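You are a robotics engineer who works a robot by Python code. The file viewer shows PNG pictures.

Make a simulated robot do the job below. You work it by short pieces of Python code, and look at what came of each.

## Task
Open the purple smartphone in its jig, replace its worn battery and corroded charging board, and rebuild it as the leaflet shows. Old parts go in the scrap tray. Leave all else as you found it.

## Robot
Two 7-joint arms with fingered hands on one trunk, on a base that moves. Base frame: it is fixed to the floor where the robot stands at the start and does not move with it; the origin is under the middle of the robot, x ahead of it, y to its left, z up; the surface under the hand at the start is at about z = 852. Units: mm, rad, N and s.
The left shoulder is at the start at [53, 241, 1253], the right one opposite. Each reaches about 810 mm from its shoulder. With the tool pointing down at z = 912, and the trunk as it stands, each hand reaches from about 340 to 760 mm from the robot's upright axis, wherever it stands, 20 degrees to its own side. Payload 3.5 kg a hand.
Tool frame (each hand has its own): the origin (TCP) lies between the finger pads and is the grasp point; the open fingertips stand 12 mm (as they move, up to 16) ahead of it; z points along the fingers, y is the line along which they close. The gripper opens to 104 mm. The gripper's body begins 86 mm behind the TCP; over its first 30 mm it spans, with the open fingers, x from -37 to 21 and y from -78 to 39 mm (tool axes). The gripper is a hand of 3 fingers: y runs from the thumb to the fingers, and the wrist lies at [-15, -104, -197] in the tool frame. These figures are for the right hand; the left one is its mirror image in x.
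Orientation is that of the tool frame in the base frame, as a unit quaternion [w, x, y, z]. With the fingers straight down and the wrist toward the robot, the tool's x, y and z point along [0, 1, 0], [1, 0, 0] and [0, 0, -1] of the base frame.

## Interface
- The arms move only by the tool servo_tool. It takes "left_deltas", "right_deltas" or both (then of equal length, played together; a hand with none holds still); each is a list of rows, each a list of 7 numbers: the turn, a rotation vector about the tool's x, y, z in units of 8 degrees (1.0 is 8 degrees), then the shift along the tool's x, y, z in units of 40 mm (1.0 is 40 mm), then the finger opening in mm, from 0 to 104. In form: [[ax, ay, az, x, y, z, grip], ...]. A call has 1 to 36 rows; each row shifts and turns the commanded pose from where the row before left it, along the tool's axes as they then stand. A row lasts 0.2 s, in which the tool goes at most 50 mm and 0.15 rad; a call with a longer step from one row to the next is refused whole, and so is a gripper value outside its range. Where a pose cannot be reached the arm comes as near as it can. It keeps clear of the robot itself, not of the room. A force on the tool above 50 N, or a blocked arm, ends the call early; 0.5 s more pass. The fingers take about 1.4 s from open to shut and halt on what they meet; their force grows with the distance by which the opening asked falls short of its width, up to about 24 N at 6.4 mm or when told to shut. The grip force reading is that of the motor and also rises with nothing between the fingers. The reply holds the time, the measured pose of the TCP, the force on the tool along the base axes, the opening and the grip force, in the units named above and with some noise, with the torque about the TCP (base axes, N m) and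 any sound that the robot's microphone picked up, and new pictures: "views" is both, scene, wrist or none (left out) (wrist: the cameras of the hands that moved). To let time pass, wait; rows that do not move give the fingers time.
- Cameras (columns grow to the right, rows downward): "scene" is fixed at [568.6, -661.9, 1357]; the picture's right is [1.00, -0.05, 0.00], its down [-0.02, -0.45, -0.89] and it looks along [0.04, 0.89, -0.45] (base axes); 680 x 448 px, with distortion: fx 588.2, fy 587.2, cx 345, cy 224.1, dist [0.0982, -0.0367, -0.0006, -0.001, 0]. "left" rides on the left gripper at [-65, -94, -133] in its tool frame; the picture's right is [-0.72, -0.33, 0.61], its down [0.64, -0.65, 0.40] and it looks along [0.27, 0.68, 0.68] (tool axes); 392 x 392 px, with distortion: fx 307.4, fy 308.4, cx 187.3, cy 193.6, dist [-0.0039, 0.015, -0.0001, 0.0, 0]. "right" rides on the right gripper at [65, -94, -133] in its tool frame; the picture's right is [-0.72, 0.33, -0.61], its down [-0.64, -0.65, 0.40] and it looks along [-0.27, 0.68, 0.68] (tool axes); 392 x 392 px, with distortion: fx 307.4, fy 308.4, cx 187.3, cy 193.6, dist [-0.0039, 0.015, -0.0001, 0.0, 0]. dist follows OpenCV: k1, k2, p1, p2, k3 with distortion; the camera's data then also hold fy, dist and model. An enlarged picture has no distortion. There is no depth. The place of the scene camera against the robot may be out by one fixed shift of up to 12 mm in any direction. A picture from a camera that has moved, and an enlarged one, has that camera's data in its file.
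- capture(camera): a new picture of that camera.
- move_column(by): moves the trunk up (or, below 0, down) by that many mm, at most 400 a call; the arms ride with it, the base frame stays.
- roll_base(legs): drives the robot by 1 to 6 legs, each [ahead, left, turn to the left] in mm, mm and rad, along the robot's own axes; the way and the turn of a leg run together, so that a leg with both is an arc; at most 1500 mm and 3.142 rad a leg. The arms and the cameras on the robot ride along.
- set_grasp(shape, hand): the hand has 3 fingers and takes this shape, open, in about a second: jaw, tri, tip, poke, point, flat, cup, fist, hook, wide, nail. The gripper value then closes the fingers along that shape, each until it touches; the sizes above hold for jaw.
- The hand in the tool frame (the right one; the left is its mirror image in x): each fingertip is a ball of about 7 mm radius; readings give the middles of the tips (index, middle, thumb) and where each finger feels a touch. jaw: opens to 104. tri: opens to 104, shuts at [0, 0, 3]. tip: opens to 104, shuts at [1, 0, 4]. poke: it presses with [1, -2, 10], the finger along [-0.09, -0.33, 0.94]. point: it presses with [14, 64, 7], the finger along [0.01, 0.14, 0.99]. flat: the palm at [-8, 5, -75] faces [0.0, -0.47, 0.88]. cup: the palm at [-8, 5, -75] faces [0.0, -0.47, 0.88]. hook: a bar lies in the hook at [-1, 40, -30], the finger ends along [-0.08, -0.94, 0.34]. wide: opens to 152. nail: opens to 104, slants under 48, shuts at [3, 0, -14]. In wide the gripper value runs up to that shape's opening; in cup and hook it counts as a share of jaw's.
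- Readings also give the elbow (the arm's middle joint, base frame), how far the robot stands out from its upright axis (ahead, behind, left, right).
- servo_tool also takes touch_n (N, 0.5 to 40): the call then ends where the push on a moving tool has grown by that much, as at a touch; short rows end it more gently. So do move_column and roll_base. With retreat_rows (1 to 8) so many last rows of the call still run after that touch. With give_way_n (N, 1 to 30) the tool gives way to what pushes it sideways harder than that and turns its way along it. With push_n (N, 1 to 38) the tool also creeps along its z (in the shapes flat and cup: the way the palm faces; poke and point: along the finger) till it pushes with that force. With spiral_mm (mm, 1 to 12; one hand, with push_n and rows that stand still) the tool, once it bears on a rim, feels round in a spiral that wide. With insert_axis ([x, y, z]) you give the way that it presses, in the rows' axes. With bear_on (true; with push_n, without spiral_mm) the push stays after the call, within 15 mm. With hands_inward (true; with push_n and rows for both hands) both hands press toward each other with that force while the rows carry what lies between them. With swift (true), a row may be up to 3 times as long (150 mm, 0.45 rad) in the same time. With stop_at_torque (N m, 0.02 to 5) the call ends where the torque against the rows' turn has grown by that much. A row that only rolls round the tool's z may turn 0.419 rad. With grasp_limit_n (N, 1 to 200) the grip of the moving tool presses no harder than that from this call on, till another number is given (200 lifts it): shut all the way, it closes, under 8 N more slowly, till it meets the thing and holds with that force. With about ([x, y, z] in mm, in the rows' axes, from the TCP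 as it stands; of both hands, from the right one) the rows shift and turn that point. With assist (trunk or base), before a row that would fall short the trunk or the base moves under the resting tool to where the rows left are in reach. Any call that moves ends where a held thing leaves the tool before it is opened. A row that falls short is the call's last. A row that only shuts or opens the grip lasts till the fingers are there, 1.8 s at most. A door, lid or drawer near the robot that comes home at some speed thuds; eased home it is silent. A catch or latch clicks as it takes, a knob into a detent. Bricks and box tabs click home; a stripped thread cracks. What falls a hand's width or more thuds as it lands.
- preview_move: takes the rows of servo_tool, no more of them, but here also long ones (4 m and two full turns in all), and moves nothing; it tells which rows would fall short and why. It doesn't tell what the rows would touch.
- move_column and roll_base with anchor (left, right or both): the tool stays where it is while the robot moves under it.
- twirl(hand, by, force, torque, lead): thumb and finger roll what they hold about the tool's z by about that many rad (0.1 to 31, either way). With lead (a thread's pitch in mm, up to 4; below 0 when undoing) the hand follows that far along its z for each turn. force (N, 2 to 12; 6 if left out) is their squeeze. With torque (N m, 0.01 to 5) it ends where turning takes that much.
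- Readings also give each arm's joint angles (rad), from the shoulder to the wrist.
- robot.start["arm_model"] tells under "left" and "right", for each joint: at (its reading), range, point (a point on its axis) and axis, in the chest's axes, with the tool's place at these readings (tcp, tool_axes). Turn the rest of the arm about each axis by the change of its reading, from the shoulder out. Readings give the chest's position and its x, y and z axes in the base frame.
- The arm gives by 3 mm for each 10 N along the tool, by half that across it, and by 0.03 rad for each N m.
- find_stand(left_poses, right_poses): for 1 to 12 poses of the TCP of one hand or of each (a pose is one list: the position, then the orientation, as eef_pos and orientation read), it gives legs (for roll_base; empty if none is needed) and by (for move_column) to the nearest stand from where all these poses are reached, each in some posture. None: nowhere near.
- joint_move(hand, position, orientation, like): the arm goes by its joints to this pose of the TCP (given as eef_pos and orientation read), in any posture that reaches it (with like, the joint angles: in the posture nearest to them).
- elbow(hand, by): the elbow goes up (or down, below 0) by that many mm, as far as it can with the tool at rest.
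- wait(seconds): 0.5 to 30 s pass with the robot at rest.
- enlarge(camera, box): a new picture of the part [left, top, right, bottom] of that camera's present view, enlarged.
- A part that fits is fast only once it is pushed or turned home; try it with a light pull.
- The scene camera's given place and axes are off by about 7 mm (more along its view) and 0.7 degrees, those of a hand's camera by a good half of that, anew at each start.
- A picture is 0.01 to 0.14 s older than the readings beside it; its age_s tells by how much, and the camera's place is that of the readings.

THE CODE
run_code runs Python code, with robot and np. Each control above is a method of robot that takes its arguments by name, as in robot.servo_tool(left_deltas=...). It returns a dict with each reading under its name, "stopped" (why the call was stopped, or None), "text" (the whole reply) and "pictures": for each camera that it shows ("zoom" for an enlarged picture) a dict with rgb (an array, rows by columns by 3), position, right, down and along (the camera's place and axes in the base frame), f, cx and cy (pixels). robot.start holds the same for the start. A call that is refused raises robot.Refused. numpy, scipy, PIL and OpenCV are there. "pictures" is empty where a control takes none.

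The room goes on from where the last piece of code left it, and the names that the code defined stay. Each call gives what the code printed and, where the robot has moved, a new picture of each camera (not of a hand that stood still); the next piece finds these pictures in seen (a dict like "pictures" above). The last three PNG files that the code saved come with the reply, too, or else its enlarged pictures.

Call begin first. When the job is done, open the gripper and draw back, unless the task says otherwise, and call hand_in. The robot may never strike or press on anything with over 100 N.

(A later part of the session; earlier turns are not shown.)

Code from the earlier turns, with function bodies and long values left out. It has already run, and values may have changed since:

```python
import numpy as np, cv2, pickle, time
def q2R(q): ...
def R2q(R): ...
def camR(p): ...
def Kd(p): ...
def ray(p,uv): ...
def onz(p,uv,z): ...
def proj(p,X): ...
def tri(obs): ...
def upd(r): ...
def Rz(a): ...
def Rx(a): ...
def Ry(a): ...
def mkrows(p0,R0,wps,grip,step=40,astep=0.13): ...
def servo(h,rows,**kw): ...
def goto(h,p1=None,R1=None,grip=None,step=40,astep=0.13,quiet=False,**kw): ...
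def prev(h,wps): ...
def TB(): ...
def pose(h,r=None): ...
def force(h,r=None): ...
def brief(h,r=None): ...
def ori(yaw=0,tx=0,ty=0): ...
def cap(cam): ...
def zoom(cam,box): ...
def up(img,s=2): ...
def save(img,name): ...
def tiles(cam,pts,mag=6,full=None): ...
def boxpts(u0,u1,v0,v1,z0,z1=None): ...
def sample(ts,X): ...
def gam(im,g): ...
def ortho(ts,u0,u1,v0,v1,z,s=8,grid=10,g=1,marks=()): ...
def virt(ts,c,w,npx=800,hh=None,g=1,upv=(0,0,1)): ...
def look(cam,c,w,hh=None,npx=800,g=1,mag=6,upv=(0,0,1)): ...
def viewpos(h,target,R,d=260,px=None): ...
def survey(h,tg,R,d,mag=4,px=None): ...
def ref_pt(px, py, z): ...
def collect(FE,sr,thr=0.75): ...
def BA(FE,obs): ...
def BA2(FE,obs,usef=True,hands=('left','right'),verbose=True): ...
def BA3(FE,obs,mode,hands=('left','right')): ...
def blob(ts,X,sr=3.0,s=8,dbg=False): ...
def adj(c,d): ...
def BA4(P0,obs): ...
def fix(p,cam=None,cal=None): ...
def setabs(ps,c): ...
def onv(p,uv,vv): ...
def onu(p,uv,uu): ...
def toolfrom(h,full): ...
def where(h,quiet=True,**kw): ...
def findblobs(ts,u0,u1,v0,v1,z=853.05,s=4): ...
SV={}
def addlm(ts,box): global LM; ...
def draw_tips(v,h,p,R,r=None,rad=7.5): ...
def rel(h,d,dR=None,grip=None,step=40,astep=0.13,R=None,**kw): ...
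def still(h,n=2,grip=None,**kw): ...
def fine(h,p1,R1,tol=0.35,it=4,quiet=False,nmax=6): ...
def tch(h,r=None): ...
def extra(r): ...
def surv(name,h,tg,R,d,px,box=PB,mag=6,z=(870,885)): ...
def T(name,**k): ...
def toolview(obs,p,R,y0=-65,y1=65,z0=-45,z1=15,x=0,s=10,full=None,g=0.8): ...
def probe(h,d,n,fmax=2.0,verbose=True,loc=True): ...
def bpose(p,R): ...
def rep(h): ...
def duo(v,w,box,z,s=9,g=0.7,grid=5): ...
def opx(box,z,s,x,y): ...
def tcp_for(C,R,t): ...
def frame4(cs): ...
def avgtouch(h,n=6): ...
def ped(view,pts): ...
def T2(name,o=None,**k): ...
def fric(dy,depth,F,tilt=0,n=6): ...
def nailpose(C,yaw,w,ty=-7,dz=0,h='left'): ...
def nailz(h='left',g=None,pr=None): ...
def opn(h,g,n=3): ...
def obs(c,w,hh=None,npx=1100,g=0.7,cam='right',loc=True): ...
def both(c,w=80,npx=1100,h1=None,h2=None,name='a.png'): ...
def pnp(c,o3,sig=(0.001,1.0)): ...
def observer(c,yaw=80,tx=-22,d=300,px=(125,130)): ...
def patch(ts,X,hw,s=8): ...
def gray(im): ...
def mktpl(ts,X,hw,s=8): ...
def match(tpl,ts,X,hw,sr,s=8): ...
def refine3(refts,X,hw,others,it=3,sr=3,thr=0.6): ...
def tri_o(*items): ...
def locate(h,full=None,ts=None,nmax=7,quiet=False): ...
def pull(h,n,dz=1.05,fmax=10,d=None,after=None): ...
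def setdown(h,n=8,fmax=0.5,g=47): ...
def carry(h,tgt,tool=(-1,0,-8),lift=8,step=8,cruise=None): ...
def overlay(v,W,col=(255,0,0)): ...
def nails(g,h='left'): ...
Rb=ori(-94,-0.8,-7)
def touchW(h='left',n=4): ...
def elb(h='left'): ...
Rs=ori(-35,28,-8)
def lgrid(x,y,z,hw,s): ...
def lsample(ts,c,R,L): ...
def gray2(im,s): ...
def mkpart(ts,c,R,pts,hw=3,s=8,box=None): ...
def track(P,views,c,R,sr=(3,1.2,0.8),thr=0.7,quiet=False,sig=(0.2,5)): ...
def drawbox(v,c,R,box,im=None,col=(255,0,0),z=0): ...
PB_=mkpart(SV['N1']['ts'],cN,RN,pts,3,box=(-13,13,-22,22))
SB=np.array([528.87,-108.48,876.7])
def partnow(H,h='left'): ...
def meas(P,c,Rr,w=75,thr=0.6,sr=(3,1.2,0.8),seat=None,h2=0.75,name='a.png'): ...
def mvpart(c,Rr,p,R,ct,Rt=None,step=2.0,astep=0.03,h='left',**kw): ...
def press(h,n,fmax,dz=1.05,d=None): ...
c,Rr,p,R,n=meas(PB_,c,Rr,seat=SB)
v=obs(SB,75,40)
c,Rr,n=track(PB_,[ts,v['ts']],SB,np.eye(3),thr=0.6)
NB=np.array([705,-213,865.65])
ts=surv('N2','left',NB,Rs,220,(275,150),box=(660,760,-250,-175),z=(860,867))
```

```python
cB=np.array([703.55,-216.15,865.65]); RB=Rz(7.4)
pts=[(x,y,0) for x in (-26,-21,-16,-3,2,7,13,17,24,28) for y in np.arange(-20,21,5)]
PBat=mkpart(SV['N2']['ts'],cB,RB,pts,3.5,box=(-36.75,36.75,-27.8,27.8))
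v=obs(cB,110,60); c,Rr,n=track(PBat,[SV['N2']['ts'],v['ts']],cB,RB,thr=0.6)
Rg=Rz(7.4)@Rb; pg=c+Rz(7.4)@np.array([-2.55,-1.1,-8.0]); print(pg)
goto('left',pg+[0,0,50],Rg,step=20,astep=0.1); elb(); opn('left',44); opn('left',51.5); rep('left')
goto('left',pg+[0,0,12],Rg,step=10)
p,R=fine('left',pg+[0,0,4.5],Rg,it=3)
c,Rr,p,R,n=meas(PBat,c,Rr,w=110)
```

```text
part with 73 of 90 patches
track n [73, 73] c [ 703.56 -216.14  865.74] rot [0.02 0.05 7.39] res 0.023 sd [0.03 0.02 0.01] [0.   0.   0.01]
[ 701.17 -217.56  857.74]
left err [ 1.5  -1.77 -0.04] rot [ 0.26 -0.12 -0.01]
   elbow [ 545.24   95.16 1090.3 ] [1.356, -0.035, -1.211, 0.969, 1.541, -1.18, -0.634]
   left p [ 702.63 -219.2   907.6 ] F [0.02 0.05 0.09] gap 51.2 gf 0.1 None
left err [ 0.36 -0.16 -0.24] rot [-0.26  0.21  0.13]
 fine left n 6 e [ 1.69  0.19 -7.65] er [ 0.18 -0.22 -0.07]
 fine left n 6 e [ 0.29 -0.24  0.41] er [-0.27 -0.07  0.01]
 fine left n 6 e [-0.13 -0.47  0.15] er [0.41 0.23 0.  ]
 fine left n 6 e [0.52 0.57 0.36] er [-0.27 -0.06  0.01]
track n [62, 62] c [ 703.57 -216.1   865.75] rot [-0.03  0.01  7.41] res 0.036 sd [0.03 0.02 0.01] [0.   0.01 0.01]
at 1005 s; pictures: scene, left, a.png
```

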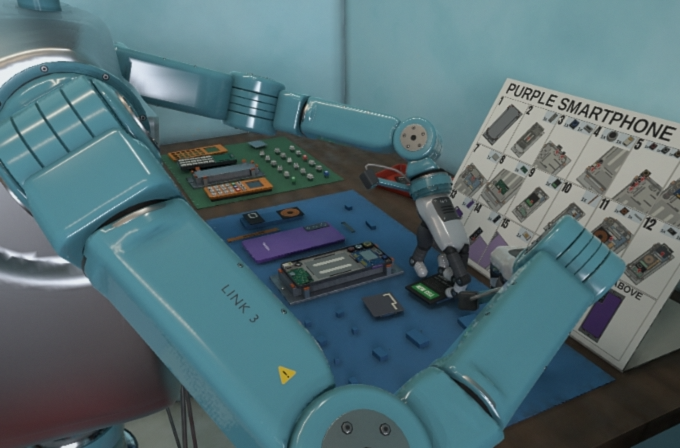

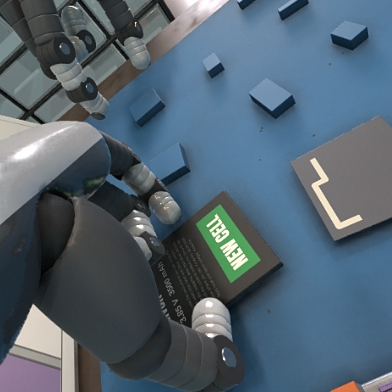

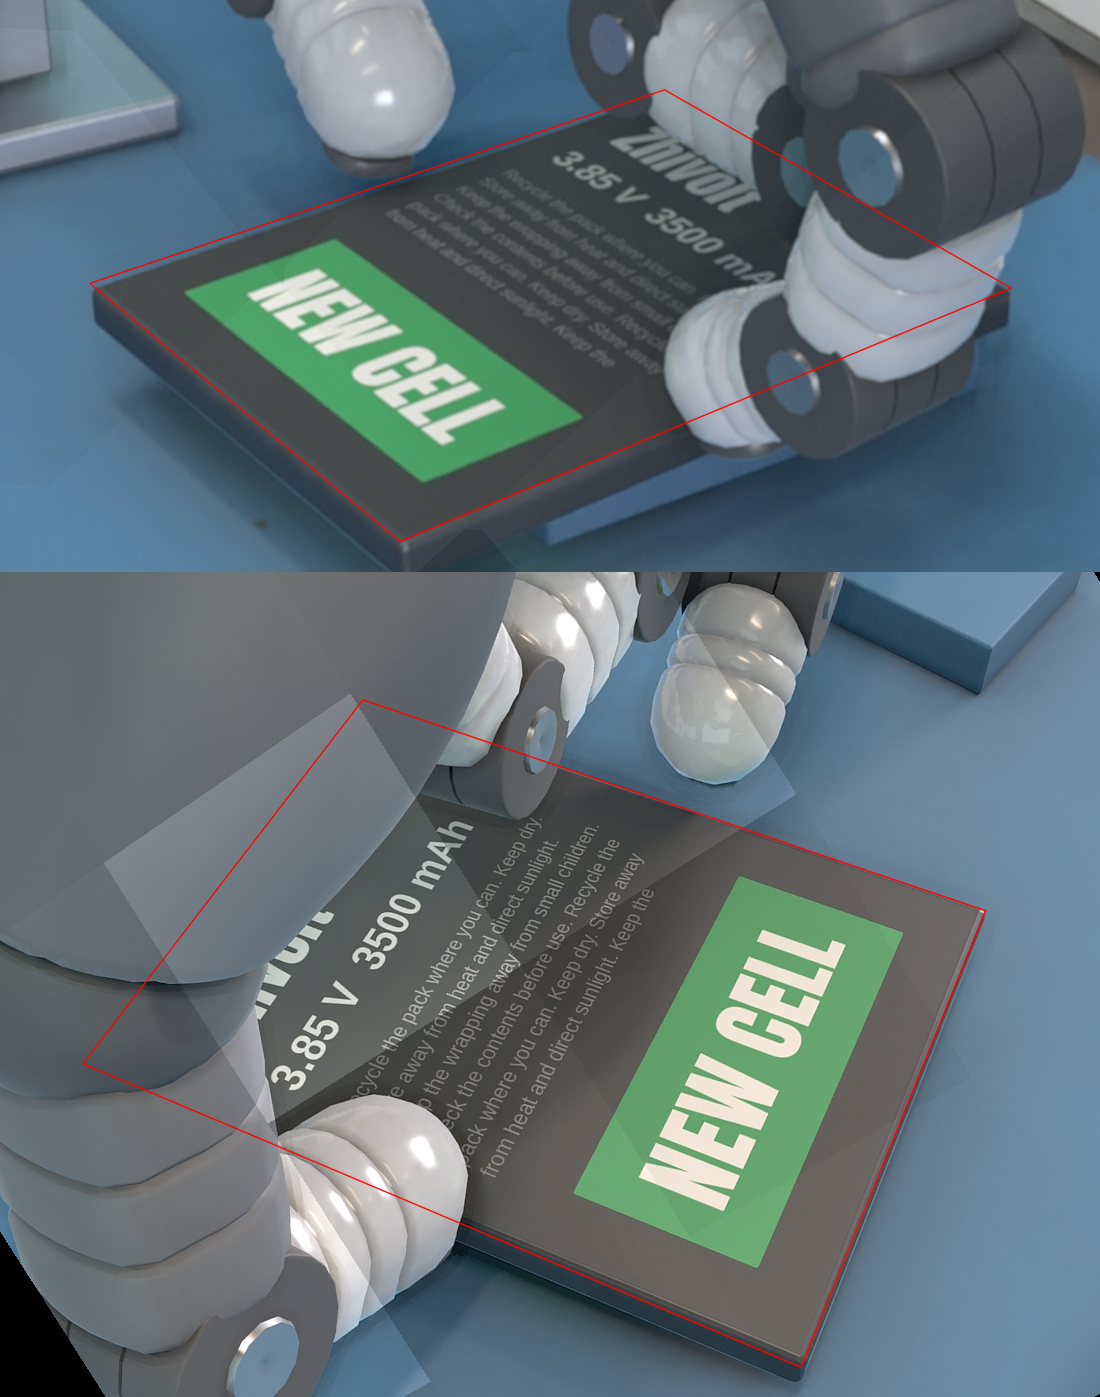

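```python
p,f=probe('left',[0,0,-1.08],4,0.7)
r=still('left',3,grip=46.5); rep('left'); r=still('left',3,grasp_limit_n=10); touchW(n=2)
pull('left',3,fmax=3)
r=rel('left',[0,0,4],step=2); touchW(n=2)
c,Rr,p,R,n=meas(PBat,c+[0,0,7],Rr,w=110)
```

```text
0 [ 700.66 -218.05  860.77] F [ 0.19 -0.1  -0.09] gap 51.2 None
   1 [ 700.59 -218.02  859.96] F [-0.04  0.14 -0.06] gap 51.2 None
   2 [ 700.58 -218.05  858.87] F [-0.21  0.05 -0.25] gap 51.2 None
   3 [ 700.53 -218.01  858.37] F [-0.15  0.06  0.74] gap 51.2 [None, None, [1.2, -29.3, -7.1]]
   left p [ 702.97 -217.71  858.8 ] F [0.29 0.62 1.42] gap 50.4 gf 9.5 [[2.1, 27.5, -5.9], None, [2.9, -28.0, -5.1]]
   idx [ 2.75 27.95 -6.  ] mid None th [  3.4  -28.15  -5.  ] F [0.05 0.77 1.27] gap,gf [50.4 10. ] tips [  0.1  31.3 -11.9   0.4 -32.3 -13.3]
   tcp [ 700.51 -217.84  858.61] touch world [array([ 705.6, -245.5,  864.5]), None, array([ 702.8, -189.5,  862.9])]
   left p [ 702.79 -217.63  858.8 ] F [-0.32  0.18  0.23] gap 50.4 gf 10.3 [[3.4, 28.0, -6.0], None, [2.8, -28.0, -4.8]]
   left p [ 703.33 -217.65  858.7 ] F [ 0.13 -0.48 -0.58] gap 50.4 gf 10.1 [[4.2, 27.9, -4.9], None, [3.5, -28.8, -5.1]]
   left p [ 701.71 -217.58  859.6 ] F [0.11 0.07 0.16] gap 50.4 gf 9.9 [[3.9, 28.2, -5.3], None, [3.5, -28.6, -4.8]]
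   idx [ 4.05 27.9  -4.95] mid None th [  3.8  -28.2   -4.95] F [ 0.    0.3  -0.33] gap,gf [50.4 10. ] tips [  0.1  31.3 -11.9   0.4 -32.3 -13.3]
   tcp [ 701.17 -217.83  865.05] touch world [array([ 707.4, -245.4,  869.7]), None, array([ 703.9, -189.4,  869.3])]
track n [61, 58] c [ 704.07 -216.98  872.14] rot [ 0.21 -2.05  7.59] res 0.071 sd [0.03 0.02 0.02] [0.01 0.01 0.01]
at 1019 s; pictures: scene, left, a.png
```

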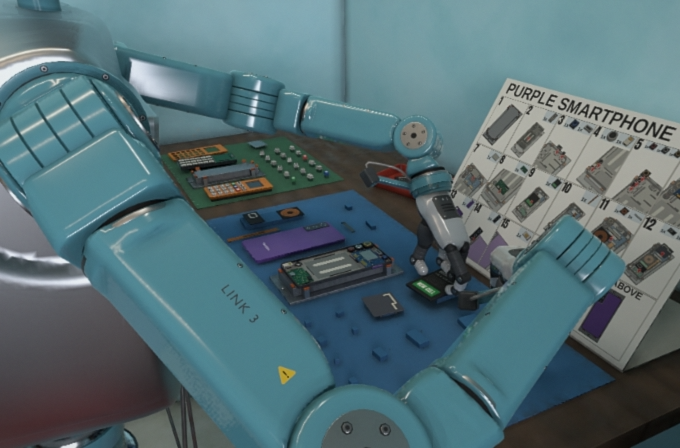

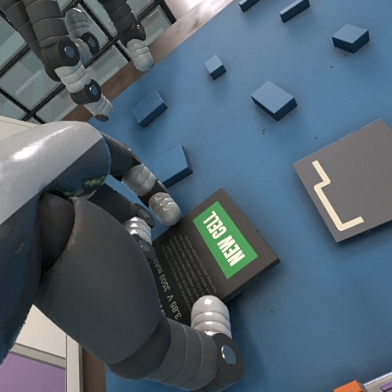

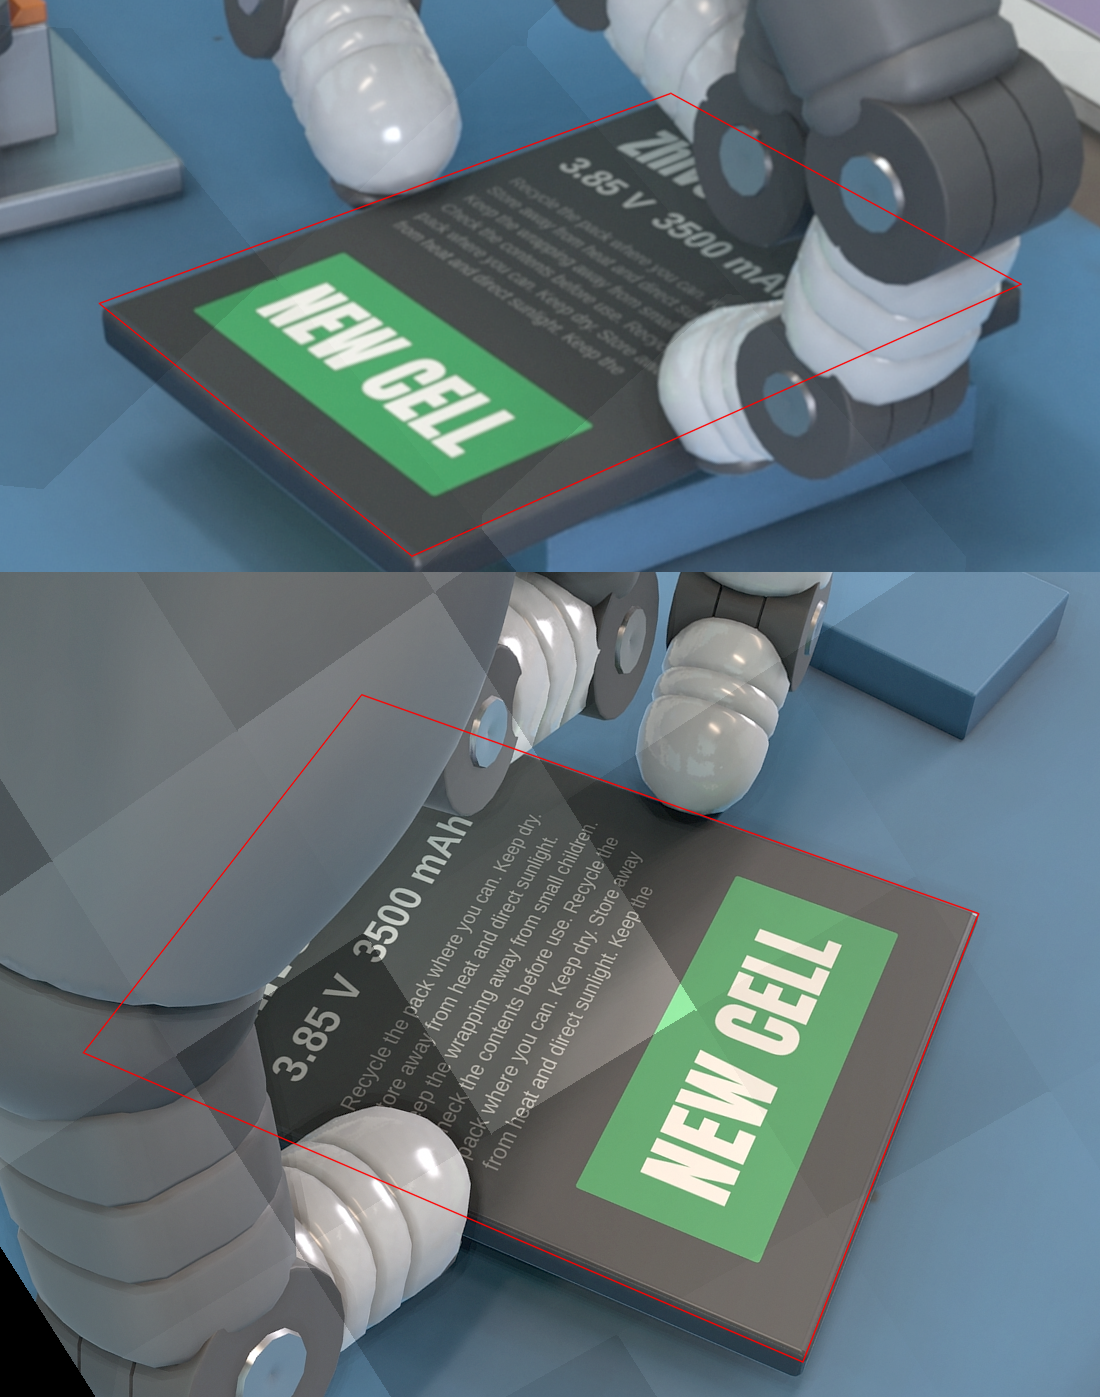

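```python
upd(robot.wait(seconds=2)); r=rel('left',[0,0,6],step=2); r=rel('left',[-8,6,0],step=4); touchW(n=2)
c,Rr,p,R,n=meas(PBat,c+[-8,6,6],Rr,w=110); print(R.T@(c-p))
```

```text
idx [ 4.   27.55 -5.1 ] mid None th [  3.05 -27.4   -5.25] F [-0.05 -0.17 -0.48] gap,gf [50.4  10.25] tips [  0.1  31.3 -11.9   0.4 -32.3 -13.3]
   tcp [ 693.57 -211.13  870.86] touch world [array([ 699.8, -238.3,  875.7]), None, array([ 695.6, -183.5,  875.5])]
track n [61, 54] c [ 696.46 -210.23  878.04] rot [ 0.26 -2.29  7.58] res 0.04 sd [0.03 0.02 0.02] [0.01 0.01 0.01]
[ 2.01 -0.66 -7.54]
at 1023 s; pictures: scene, left, a.png
```

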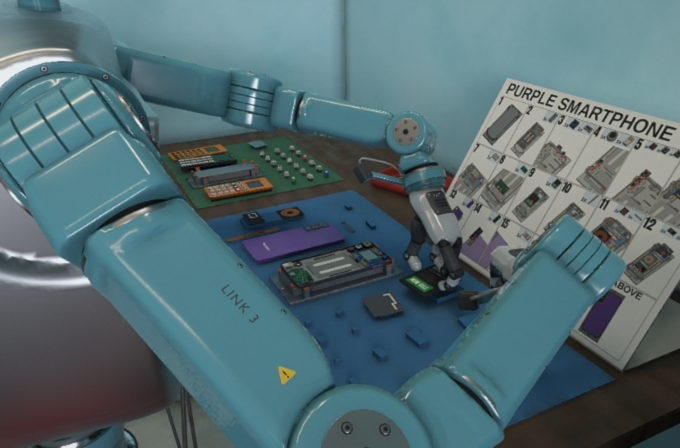

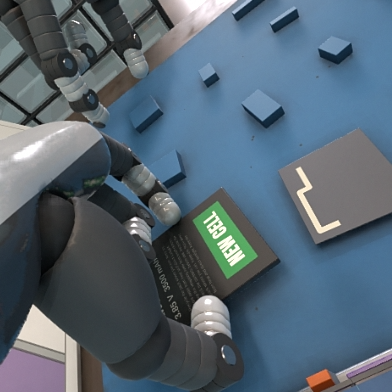

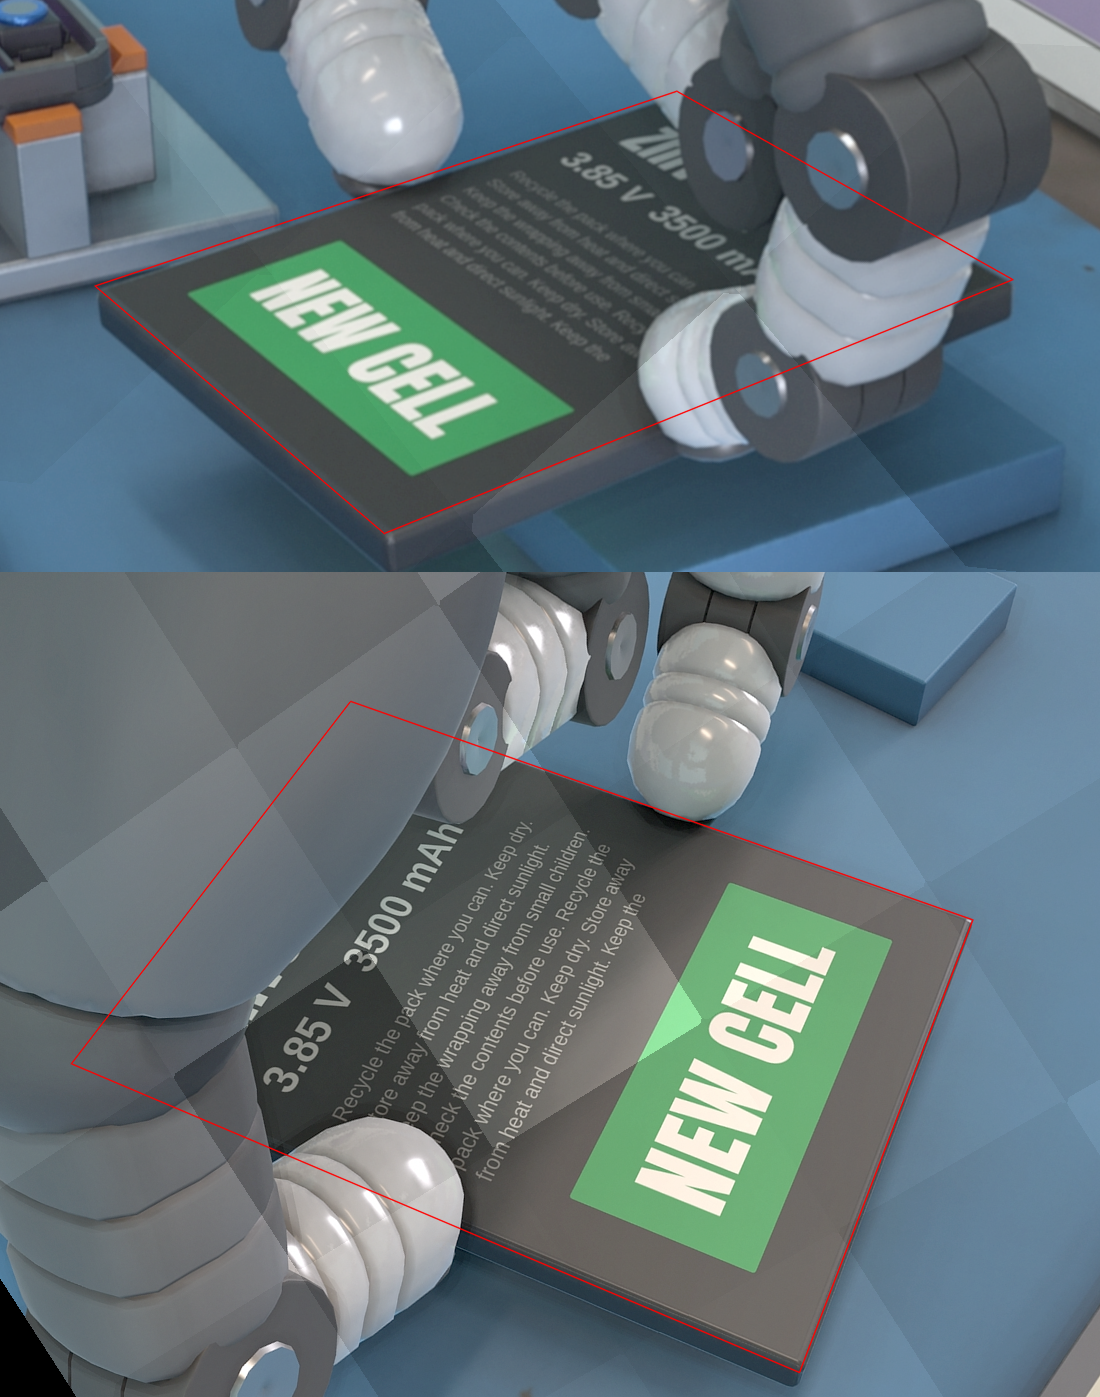

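```python
SBat=np.array([587.0,-100.35,880.6])
HB=(R.T@(c-p),R.T@Rr)
c,Rr,st=mvpart(c,Rr,p,R,[c[0],c[1],892],step=3)
if not st:
    c,Rr,p,R=partnow(HB); c,Rr,st=mvpart(c,Rr,p,R,[620,-150,892],Rz(3),step=5,astep=0.01)
if not st:
    c,Rr,p,R=partnow(HB); c,Rr,st=mvpart(c,Rr,p,R,SBat+[0,0,9],np.eye(3),step=5,astep=0.01)
if not st:
    observer(SBat+[0,0,3],70,-15,300)
    c,Rr,p,R=partnow(HB); c,Rr,p,R,n=meas(PBat,c,Rr,w=110,seat=SBat); print('err',c-SBat)
```

```text
left p [ 695.24 -212.23  884.9 ] F [ 0.13  0.48 -0.37] gap 50.5 gf 9.8 [[4.5, 28.2, -4.3], None, [2.4, -27.9, -5.3]]
   left p [ 618.05 -151.18  883.8 ] F [ 0.05  0.22 -0.75] gap 50.7 gf 9.7 [[4.4, 28.9, -4.8], None, [2.9, -27.3, -5.1]]
   left p [ 585.81 -100.91  882.2 ] F [-0.04  0.32 -0.8 ] gap 50.7 gf 9.9 [[4.2, 28.3, -5.8], None, [3.3, -27.8, -4.8]]
observer tcp [ 603.3  -252.29  924.83] cam [ 499.39 -347.72 1028.97]
track n [61, 37] c [ 587.01 -101.05  889.49] rot [ 1.04 -2.62 -0.5 ] res 0.017 sd [0.03 0.03 0.02] [0.   0.01 0.01]
err [ 0.01 -0.7   8.89]
at 1035 s; pictures: scene, right, left, a.png
```

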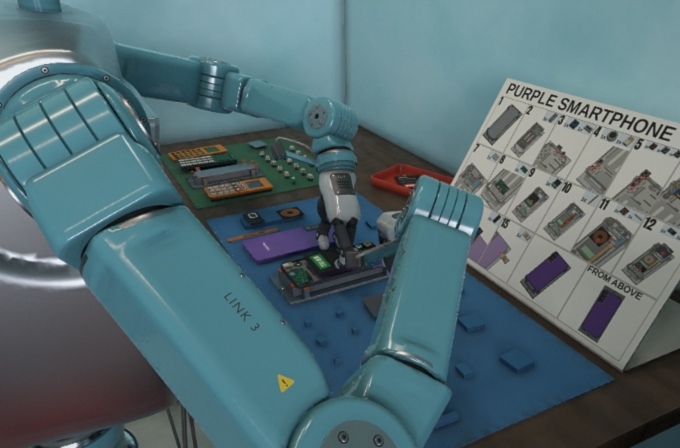

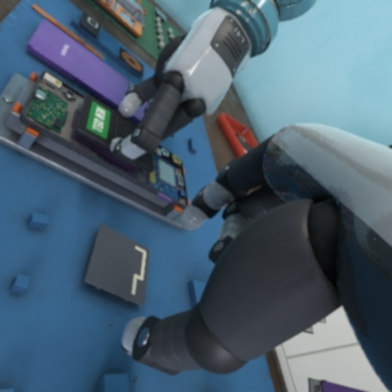

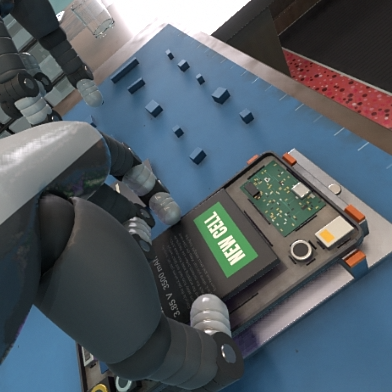

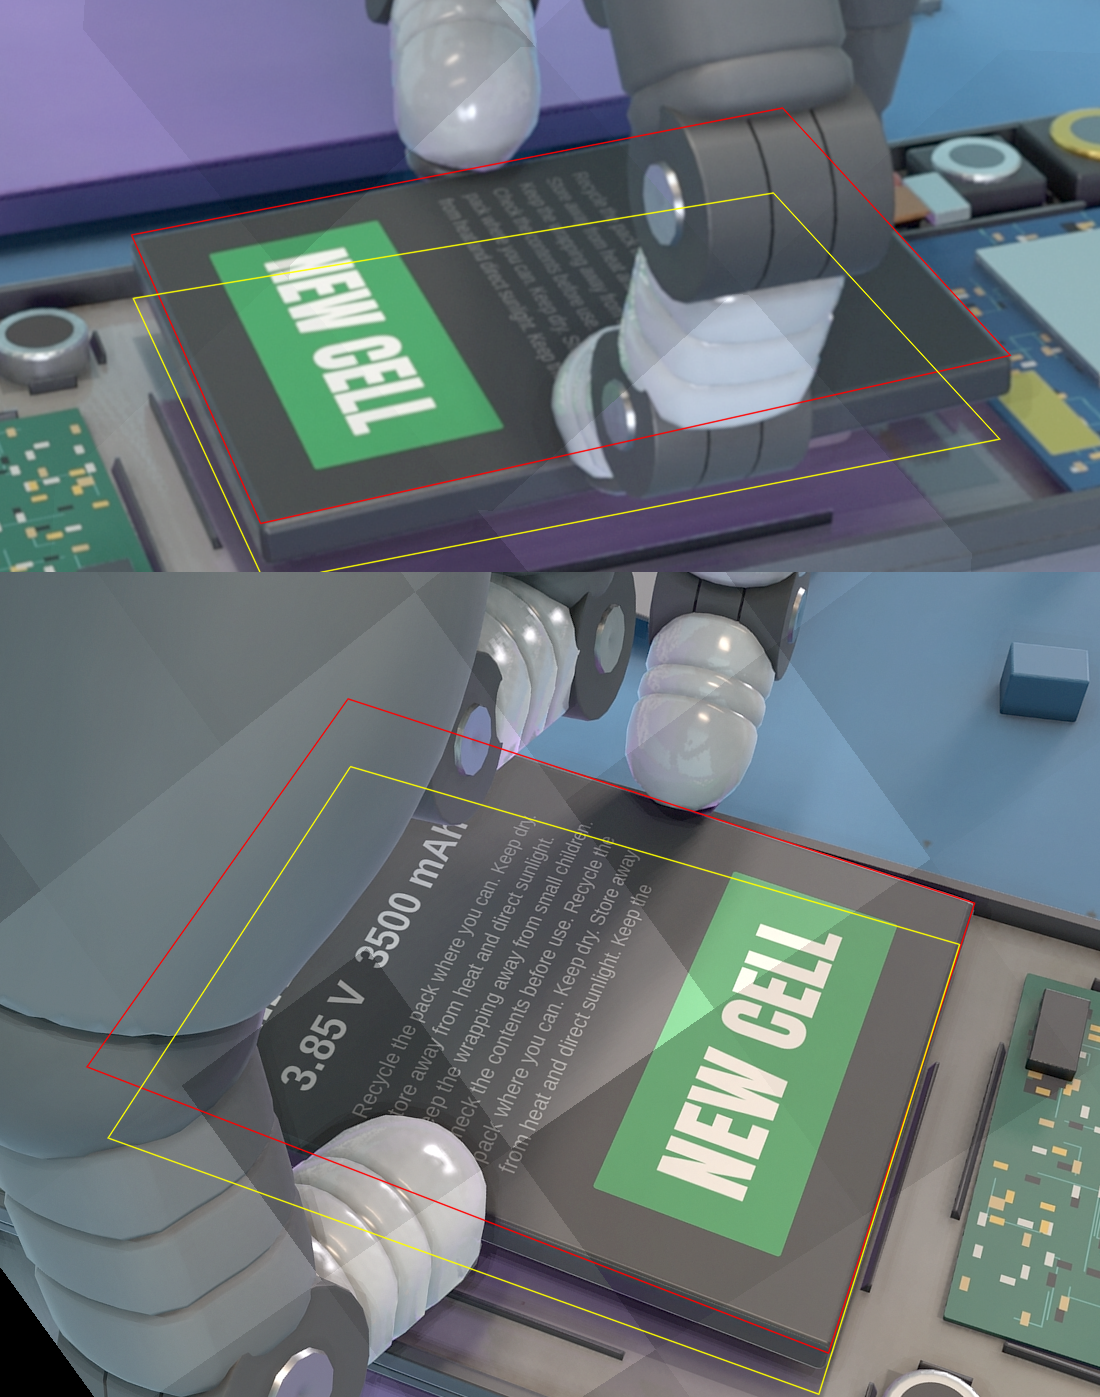

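```python
for dz in (4.0,2.2):
    c,Rr,st=mvpart(c,Rr,p,R,SBat+[0,0,dz],Ry(-0.8 if dz>3 else -0.3),step=2.5,astep=0.02)
    c,Rr,p,R,n=meas(PBat,c,Rr,w=110,seat=SBat); print('err',c-SBat)
    if st: break
```

```text
left p [585.66 -99.53 877.2 ] F [-0.13 -0.1  -0.14] gap 50.7 gf 10.1 [[4.5, 28.4, -5.0], None, [3.6, -27.3, -5.0]]
track n [61, 37] c [ 586.96 -100.53  884.65] rot [-0.14 -0.98  0.05] res 0.018 sd [0.03 0.03 0.02] [0.   0.01 0.01]
err [-0.04 -0.18  4.05]
   left p [585.41 -98.87 875.3 ] F [ 0.11  0.04 -0.37] gap 50.6 gf 10.1 [[4.4, 28.1, -5.1], None, [2.5, -27.9, -4.5]]
track n [61, 41] c [586.95 -99.47 882.5 ] rot [-0.93 -0.63  0.24] res 0.023 sd [0.03 0.03 0.02] [0.   0.01 0.01]
err [-0.05  0.88  1.9 ]
at 1038 s; pictures: scene, left, a.png
```

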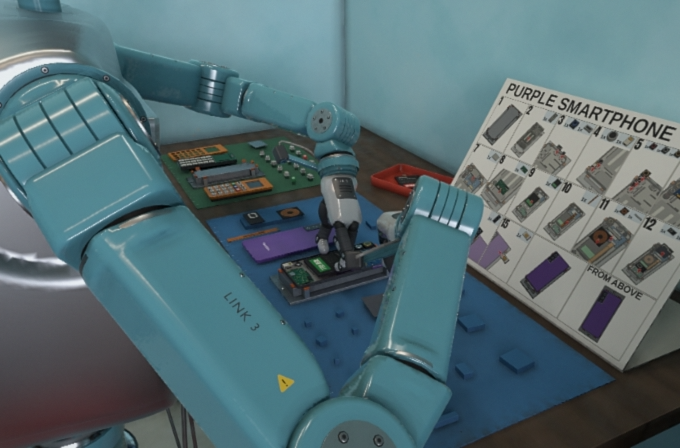

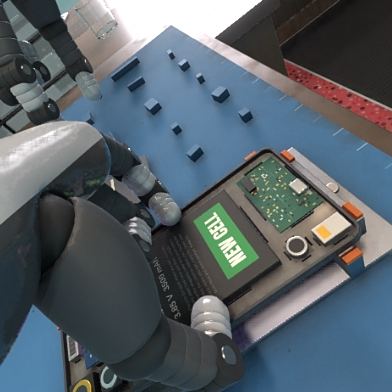

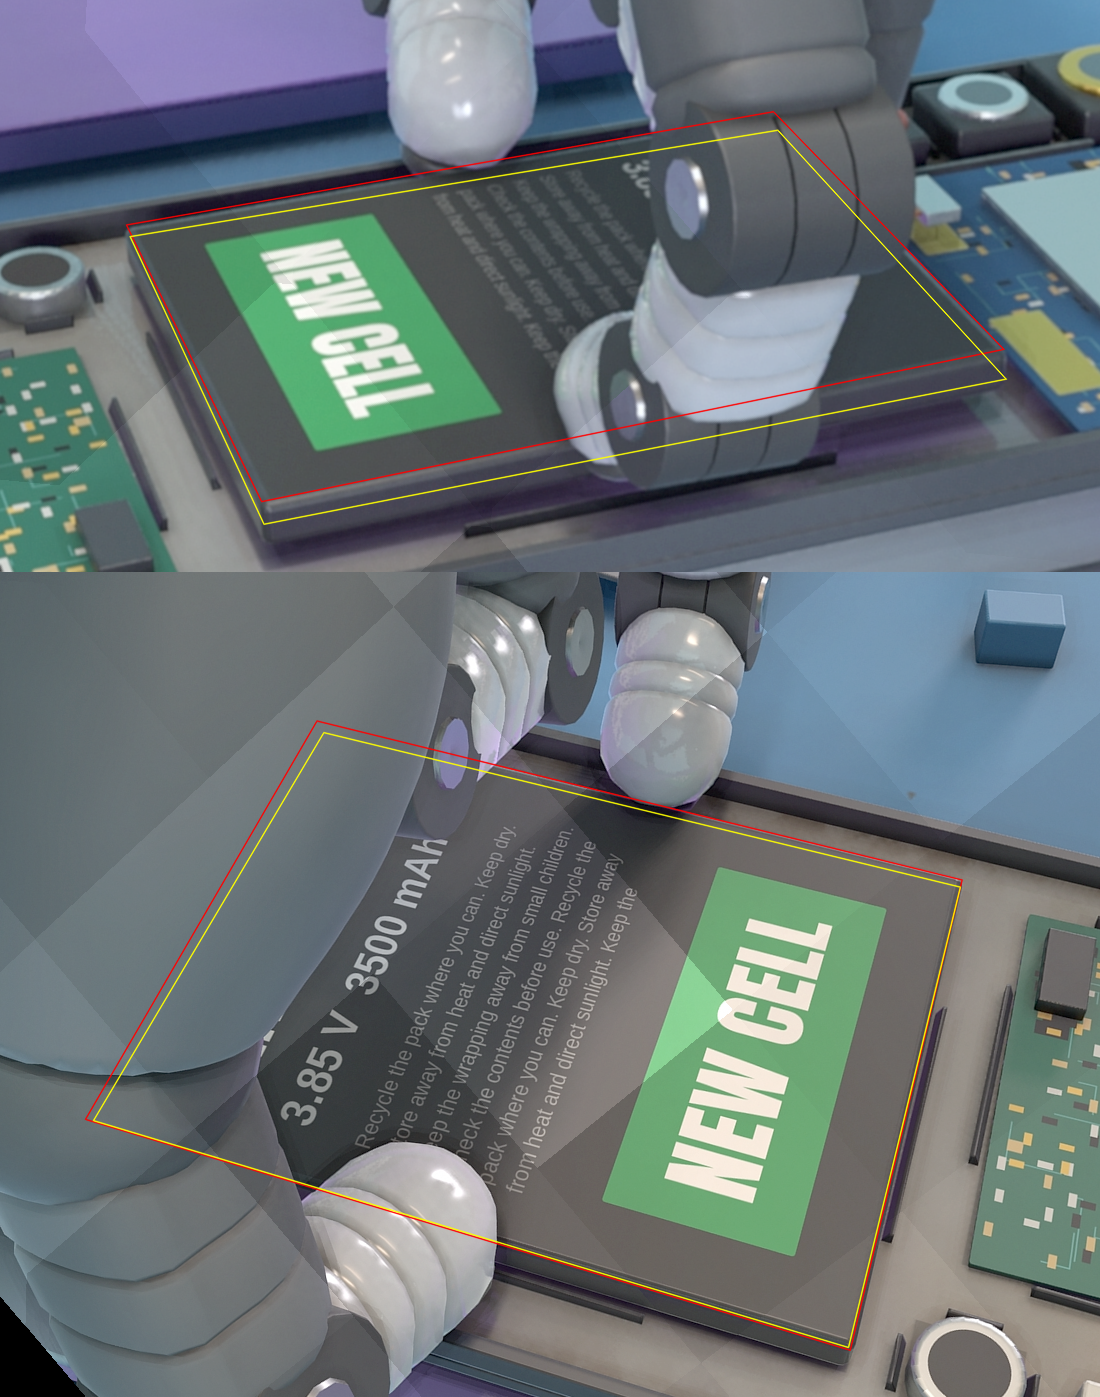

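```python
c,Rr,st=mvpart(c,Rr,p,R,SBat+[0,0.1,1.4],Rx(-0.3)@Ry(-0.3),step=2.5,astep=0.02)
c,Rr,p,R,n=meas(PBat,c,Rr,w=110,seat=SBat); print('err',c-SBat)
if np.abs((c-SBat)[:2]).max()<0.5:
    print(press('left',5,5))
    c,Rr,p,R,n=meas(PBat,c-[0,0,1],Rr,w=110,seat=SBat); print('err',c-SBat)
```

```text
left p [ 584.55 -101.99  874.8 ] F [ 0.38  0.02 -0.57] gap 50.6 gf 10.3 [[3.9, 27.9, -4.6], None, [3.1, -28.0, -4.2]]
track n [61, 41] c [ 586.91 -100.03  882.18] rot [-0.71 -0.21  0.21] res 0.02 sd [0.03 0.03 0.02] [0.   0.01 0.01]
err [-0.09  0.32  1.58]
   left p [ 584.79 -100.01  874.1 ] F [ 0.22 -0.01 -0.31] gap 50.6 gf 9.8 [[4.2, 28.5, -4.8], None, [3.4, -28.2, -5.4]]
   left p [ 584.79 -100.01  873.7 ] F [ 0.03 -0.37  1.31] gap 50.6 gf 9.9 [[3.9, 28.0, -5.1], None, [3.2, -28.5, -4.3]]
   left p [584.23 -99.54 872.9 ] F [-0.32 -0.12  2.42] gap 50.6 gf 10.4 [[4.7, 27.4, -5.4], None, [3.2, -27.7, -5.1]]
  >> heard: snap
   left p [584.23 -99.54 872.7 ] F [-0.38  0.88  5.06] gap 50.5 gf 10.0 [[3.5, 28.1, -5.2], None, [3.6, -27.5, -4.7]]
heard
track n [61, 41] c [ 586.94 -100.21  880.55] rot [-0.02 -0.01  0.23] res 0.019 sd [0.03 0.03 0.02] [0.   0.01 0.01]
err [-0.06  0.14 -0.05]
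at 1043 s; pictures: scene, a.png
```

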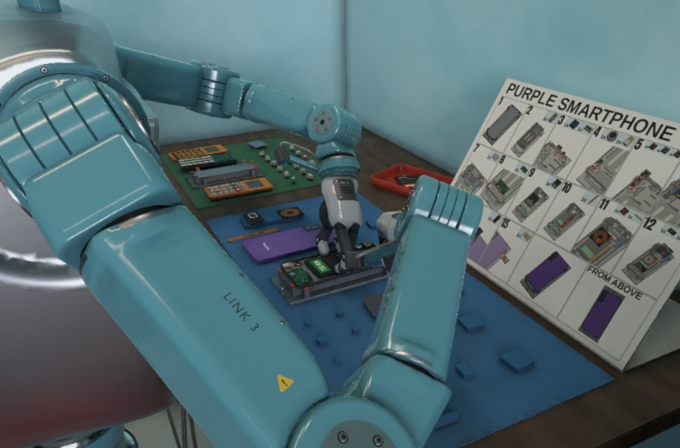

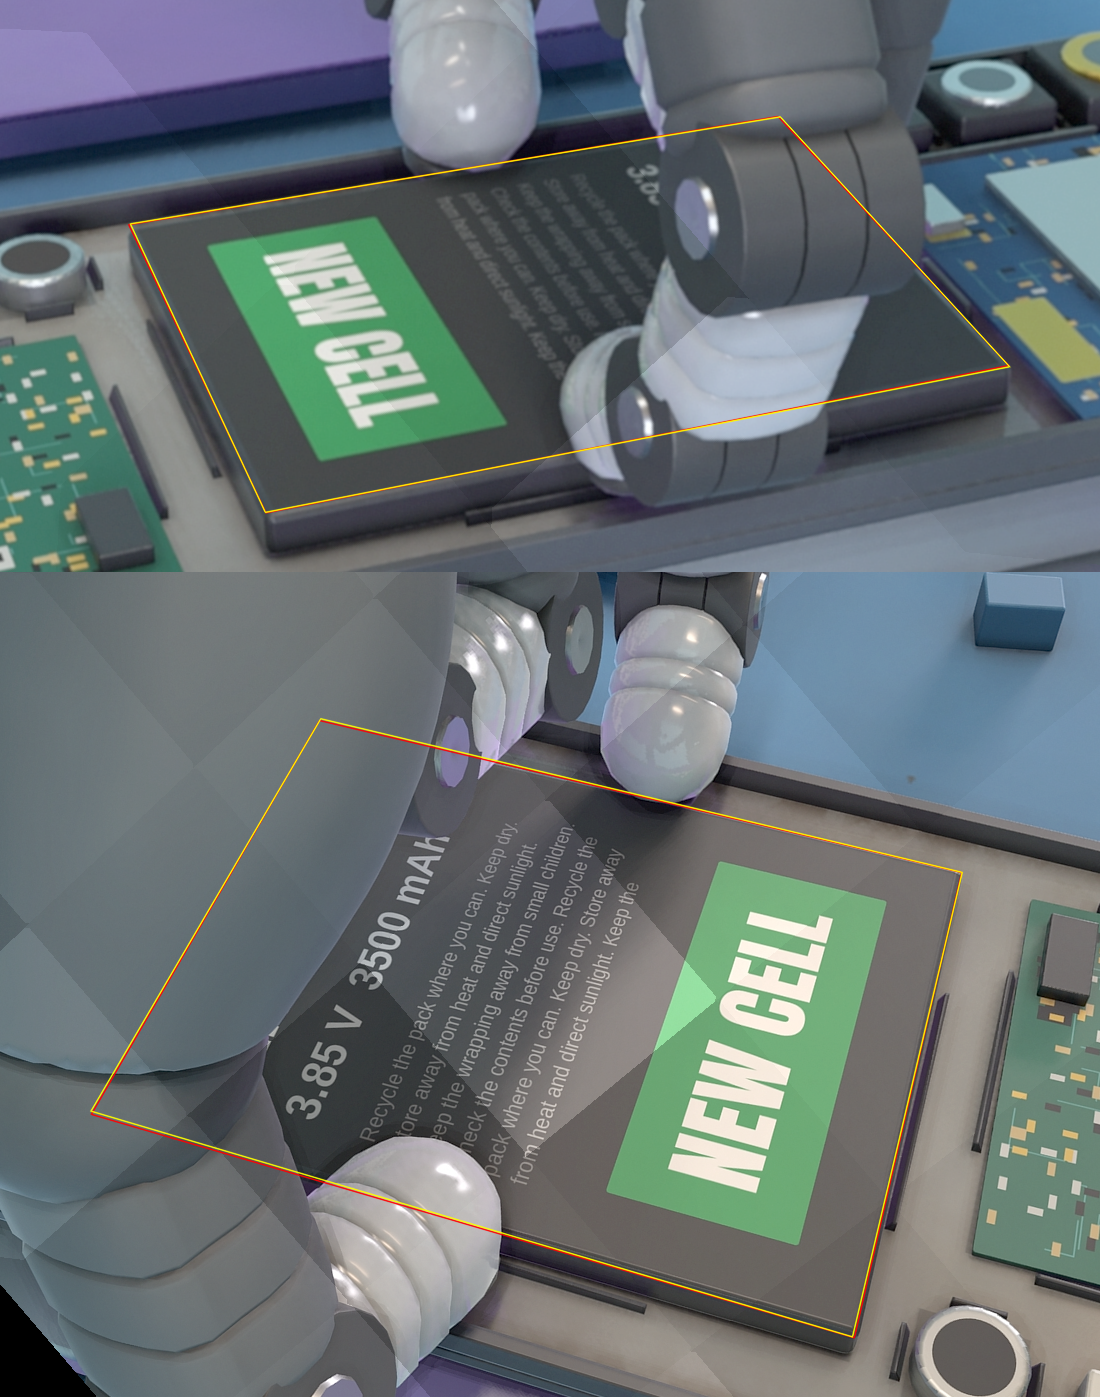

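```python
rel('left',[0,0,1.1]); still('left',2); rep('left')
r=opn('left',53.6); rep('left')
rel('left',[0,0,6],step=2); rep('left'); rel('left',[0,0,40],step=10); opn('left',12)
ts=surv('E4','left',[585,-103,879],Rs,220,(275,150),box=(525,645,-142,-60),z=(875,882)); elb()
v=obs(SBat,110,60); c,Rr,n=track(PBat,[ts,v['ts']],SBat,np.eye(3),thr=0.6); print(c-SBat)
a=ortho(ts,525,645,-140,-62,879.5,s=8,grid=5,g=0.7)
ts=surv('F1','left',[526,99,855],Rs,230,(275,150),box=(470,582,85,112),z=(853,856)); elb()
b=ortho(ts,465,585,80,118,855.2,s=8,grid=5,g=0.7)
save(np.hstack([a,b]),'a.png')
```

```text
left p [584.23 -99.54 872.8 ] F [-0.47  0.39  3.06] gap 50.5 gf 9.4 [[4.1, 27.6, -5.0], None, [2.7, -28.3, -5.5]]
   left p [ 585.81 -100.91  874.8 ] F [ 0.2  -0.32  3.69] gap 53.1 gf 0.0 [None, None, [2.3, -31.2, -4.0]]
   left p [ 585.03 -100.67  877.6 ] F [-0.44 -0.24 -0.2 ] gap 53.7 gf 0.0 [None, None, [4.9, -36.2, -2.0]]
locate left n 7 d [-0.1   0.44 -0.66] rot [-0.07  0.02 -0.05] res 0.06 [np.int64(28), np.int64(29), np.int64(5), np.int64(3), np.int64(7), np.int64(4), np.int64(32)]
cam [ 565.52  -53.28 1086.96]
   elbow [ 526.42  270.41 1167.  ] [1.648, 0.572, -1.637, 1.887, 1.463, -1.3, 0.785]
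track n [73, 73] c [ 586.92 -100.17  880.54] rot [0.03 0.01 0.25] res 0.025 sd [0.03 0.02 0.01] [0.   0.   0.01]
[-0.08  0.18 -0.06]
locate left n 7 d [-0.01  1.37  0.11] rot [ 0.02  0.02 -0.03] res 0.06 [np.int64(18), np.int64(39), np.int64(14), np.int64(37), np.int64(35), np.int64(10), np.int64(36)]
cam [ 504.31  152.49 1072.32]
   elbow [ 370.75  411.76 1173.4 ] [1.614, 1.281, -1.677, 2.169, 1.503, -1.236, 0.344]
at 1055 s; pictures: scene, left, a.png
```

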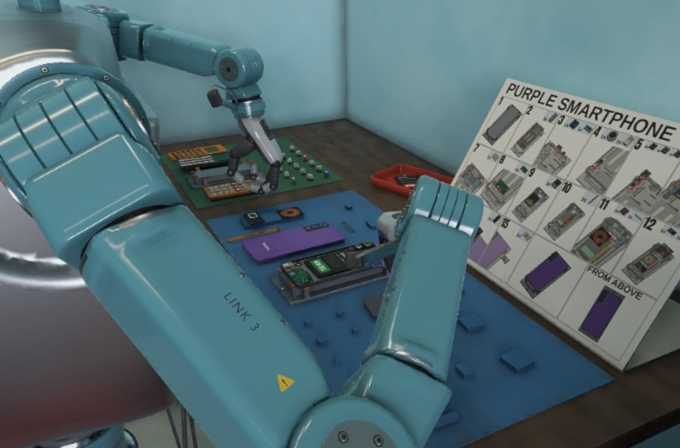

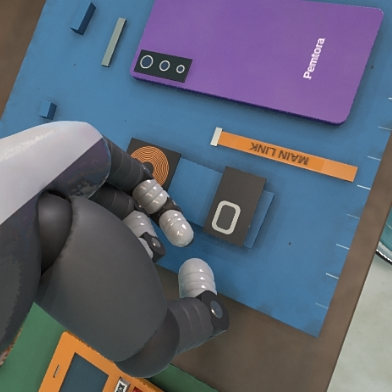

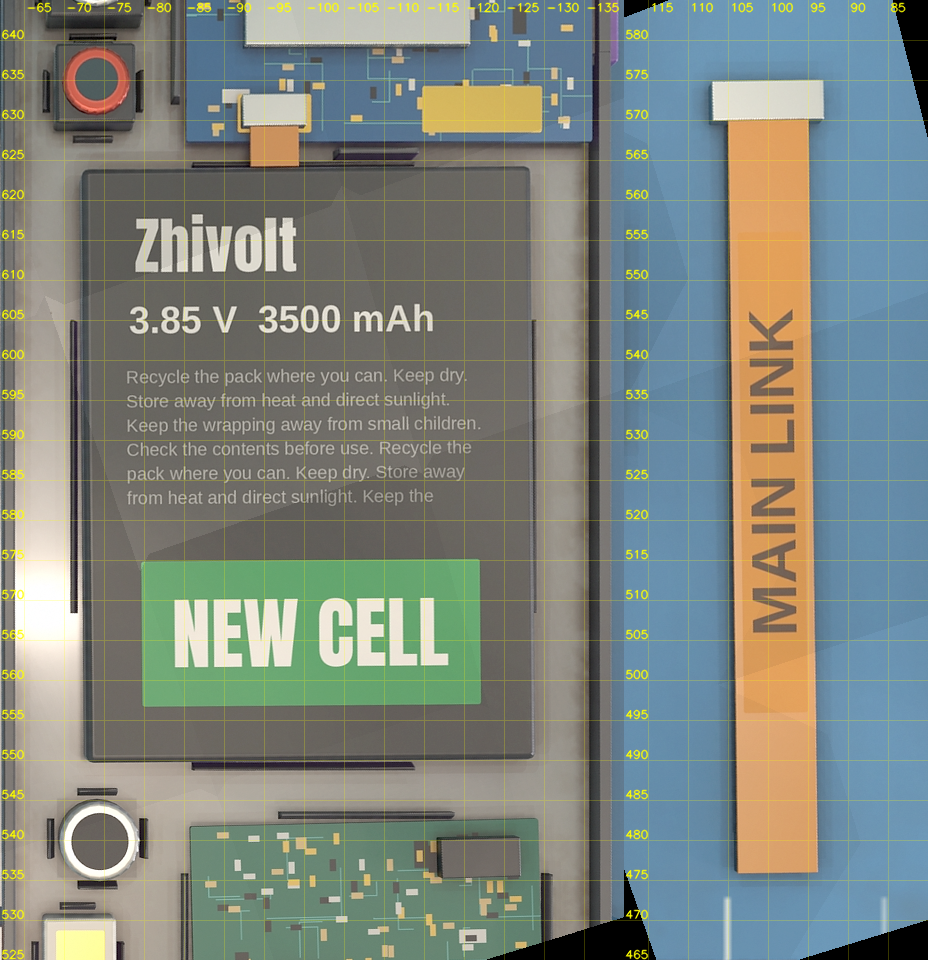

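```python
ims=[]
for k in ['P1','P2','P3','P4','P5','P6','P7','P8','P9']:
    if k in SV:
        im=ortho(SV[k]['ts'],508,680,-142,-58,881,s=3,grid=0,g=0.7); cv2.putText(im,k,(5,20),0,.7,(255,255,0),2); ims.append(im); print(k,fix(SV[k]['ts'][0])['position'],'abs' in SV[k]['ts'][0])
while len(ims)%5: ims.append(np.zeros_like(ims[0]))
save(np.vstack([np.hstack(ims[i:i+5]) for i in range(0,len(ims),5)]),'a.png'); print(SV.keys())
```

```text
P1 [ 561.31  -60.04 1128.76] True
P2 [ 596.04  114.9  1011.73] True
P3 [ 348.95 -136.15 1023.52] True
P4 [ 619.5   -55.32 1088.23] True
P5 [ 454.99  -89.7  1017.02] True
P6 [ 648.74   77.55 1017.13] True
P7 [ 521.48  -41.07 1085.53] True
P8 [ 549.45   70.35 1016.86] True
P9 [ 594.71  -52.98 1087.4 ] True
dict_keys(['L1', 'R1', 'L2', 'P1', 'P2', 'P3', 'P4', 'P5', 'P6', 'T1', 'P7', 'P8', 'P9', 'P10', 'N1', 'E1', 'E2', 'E3', 'N2', 'E4', 'F1'])
at 1055 s; pictures: a.png
```

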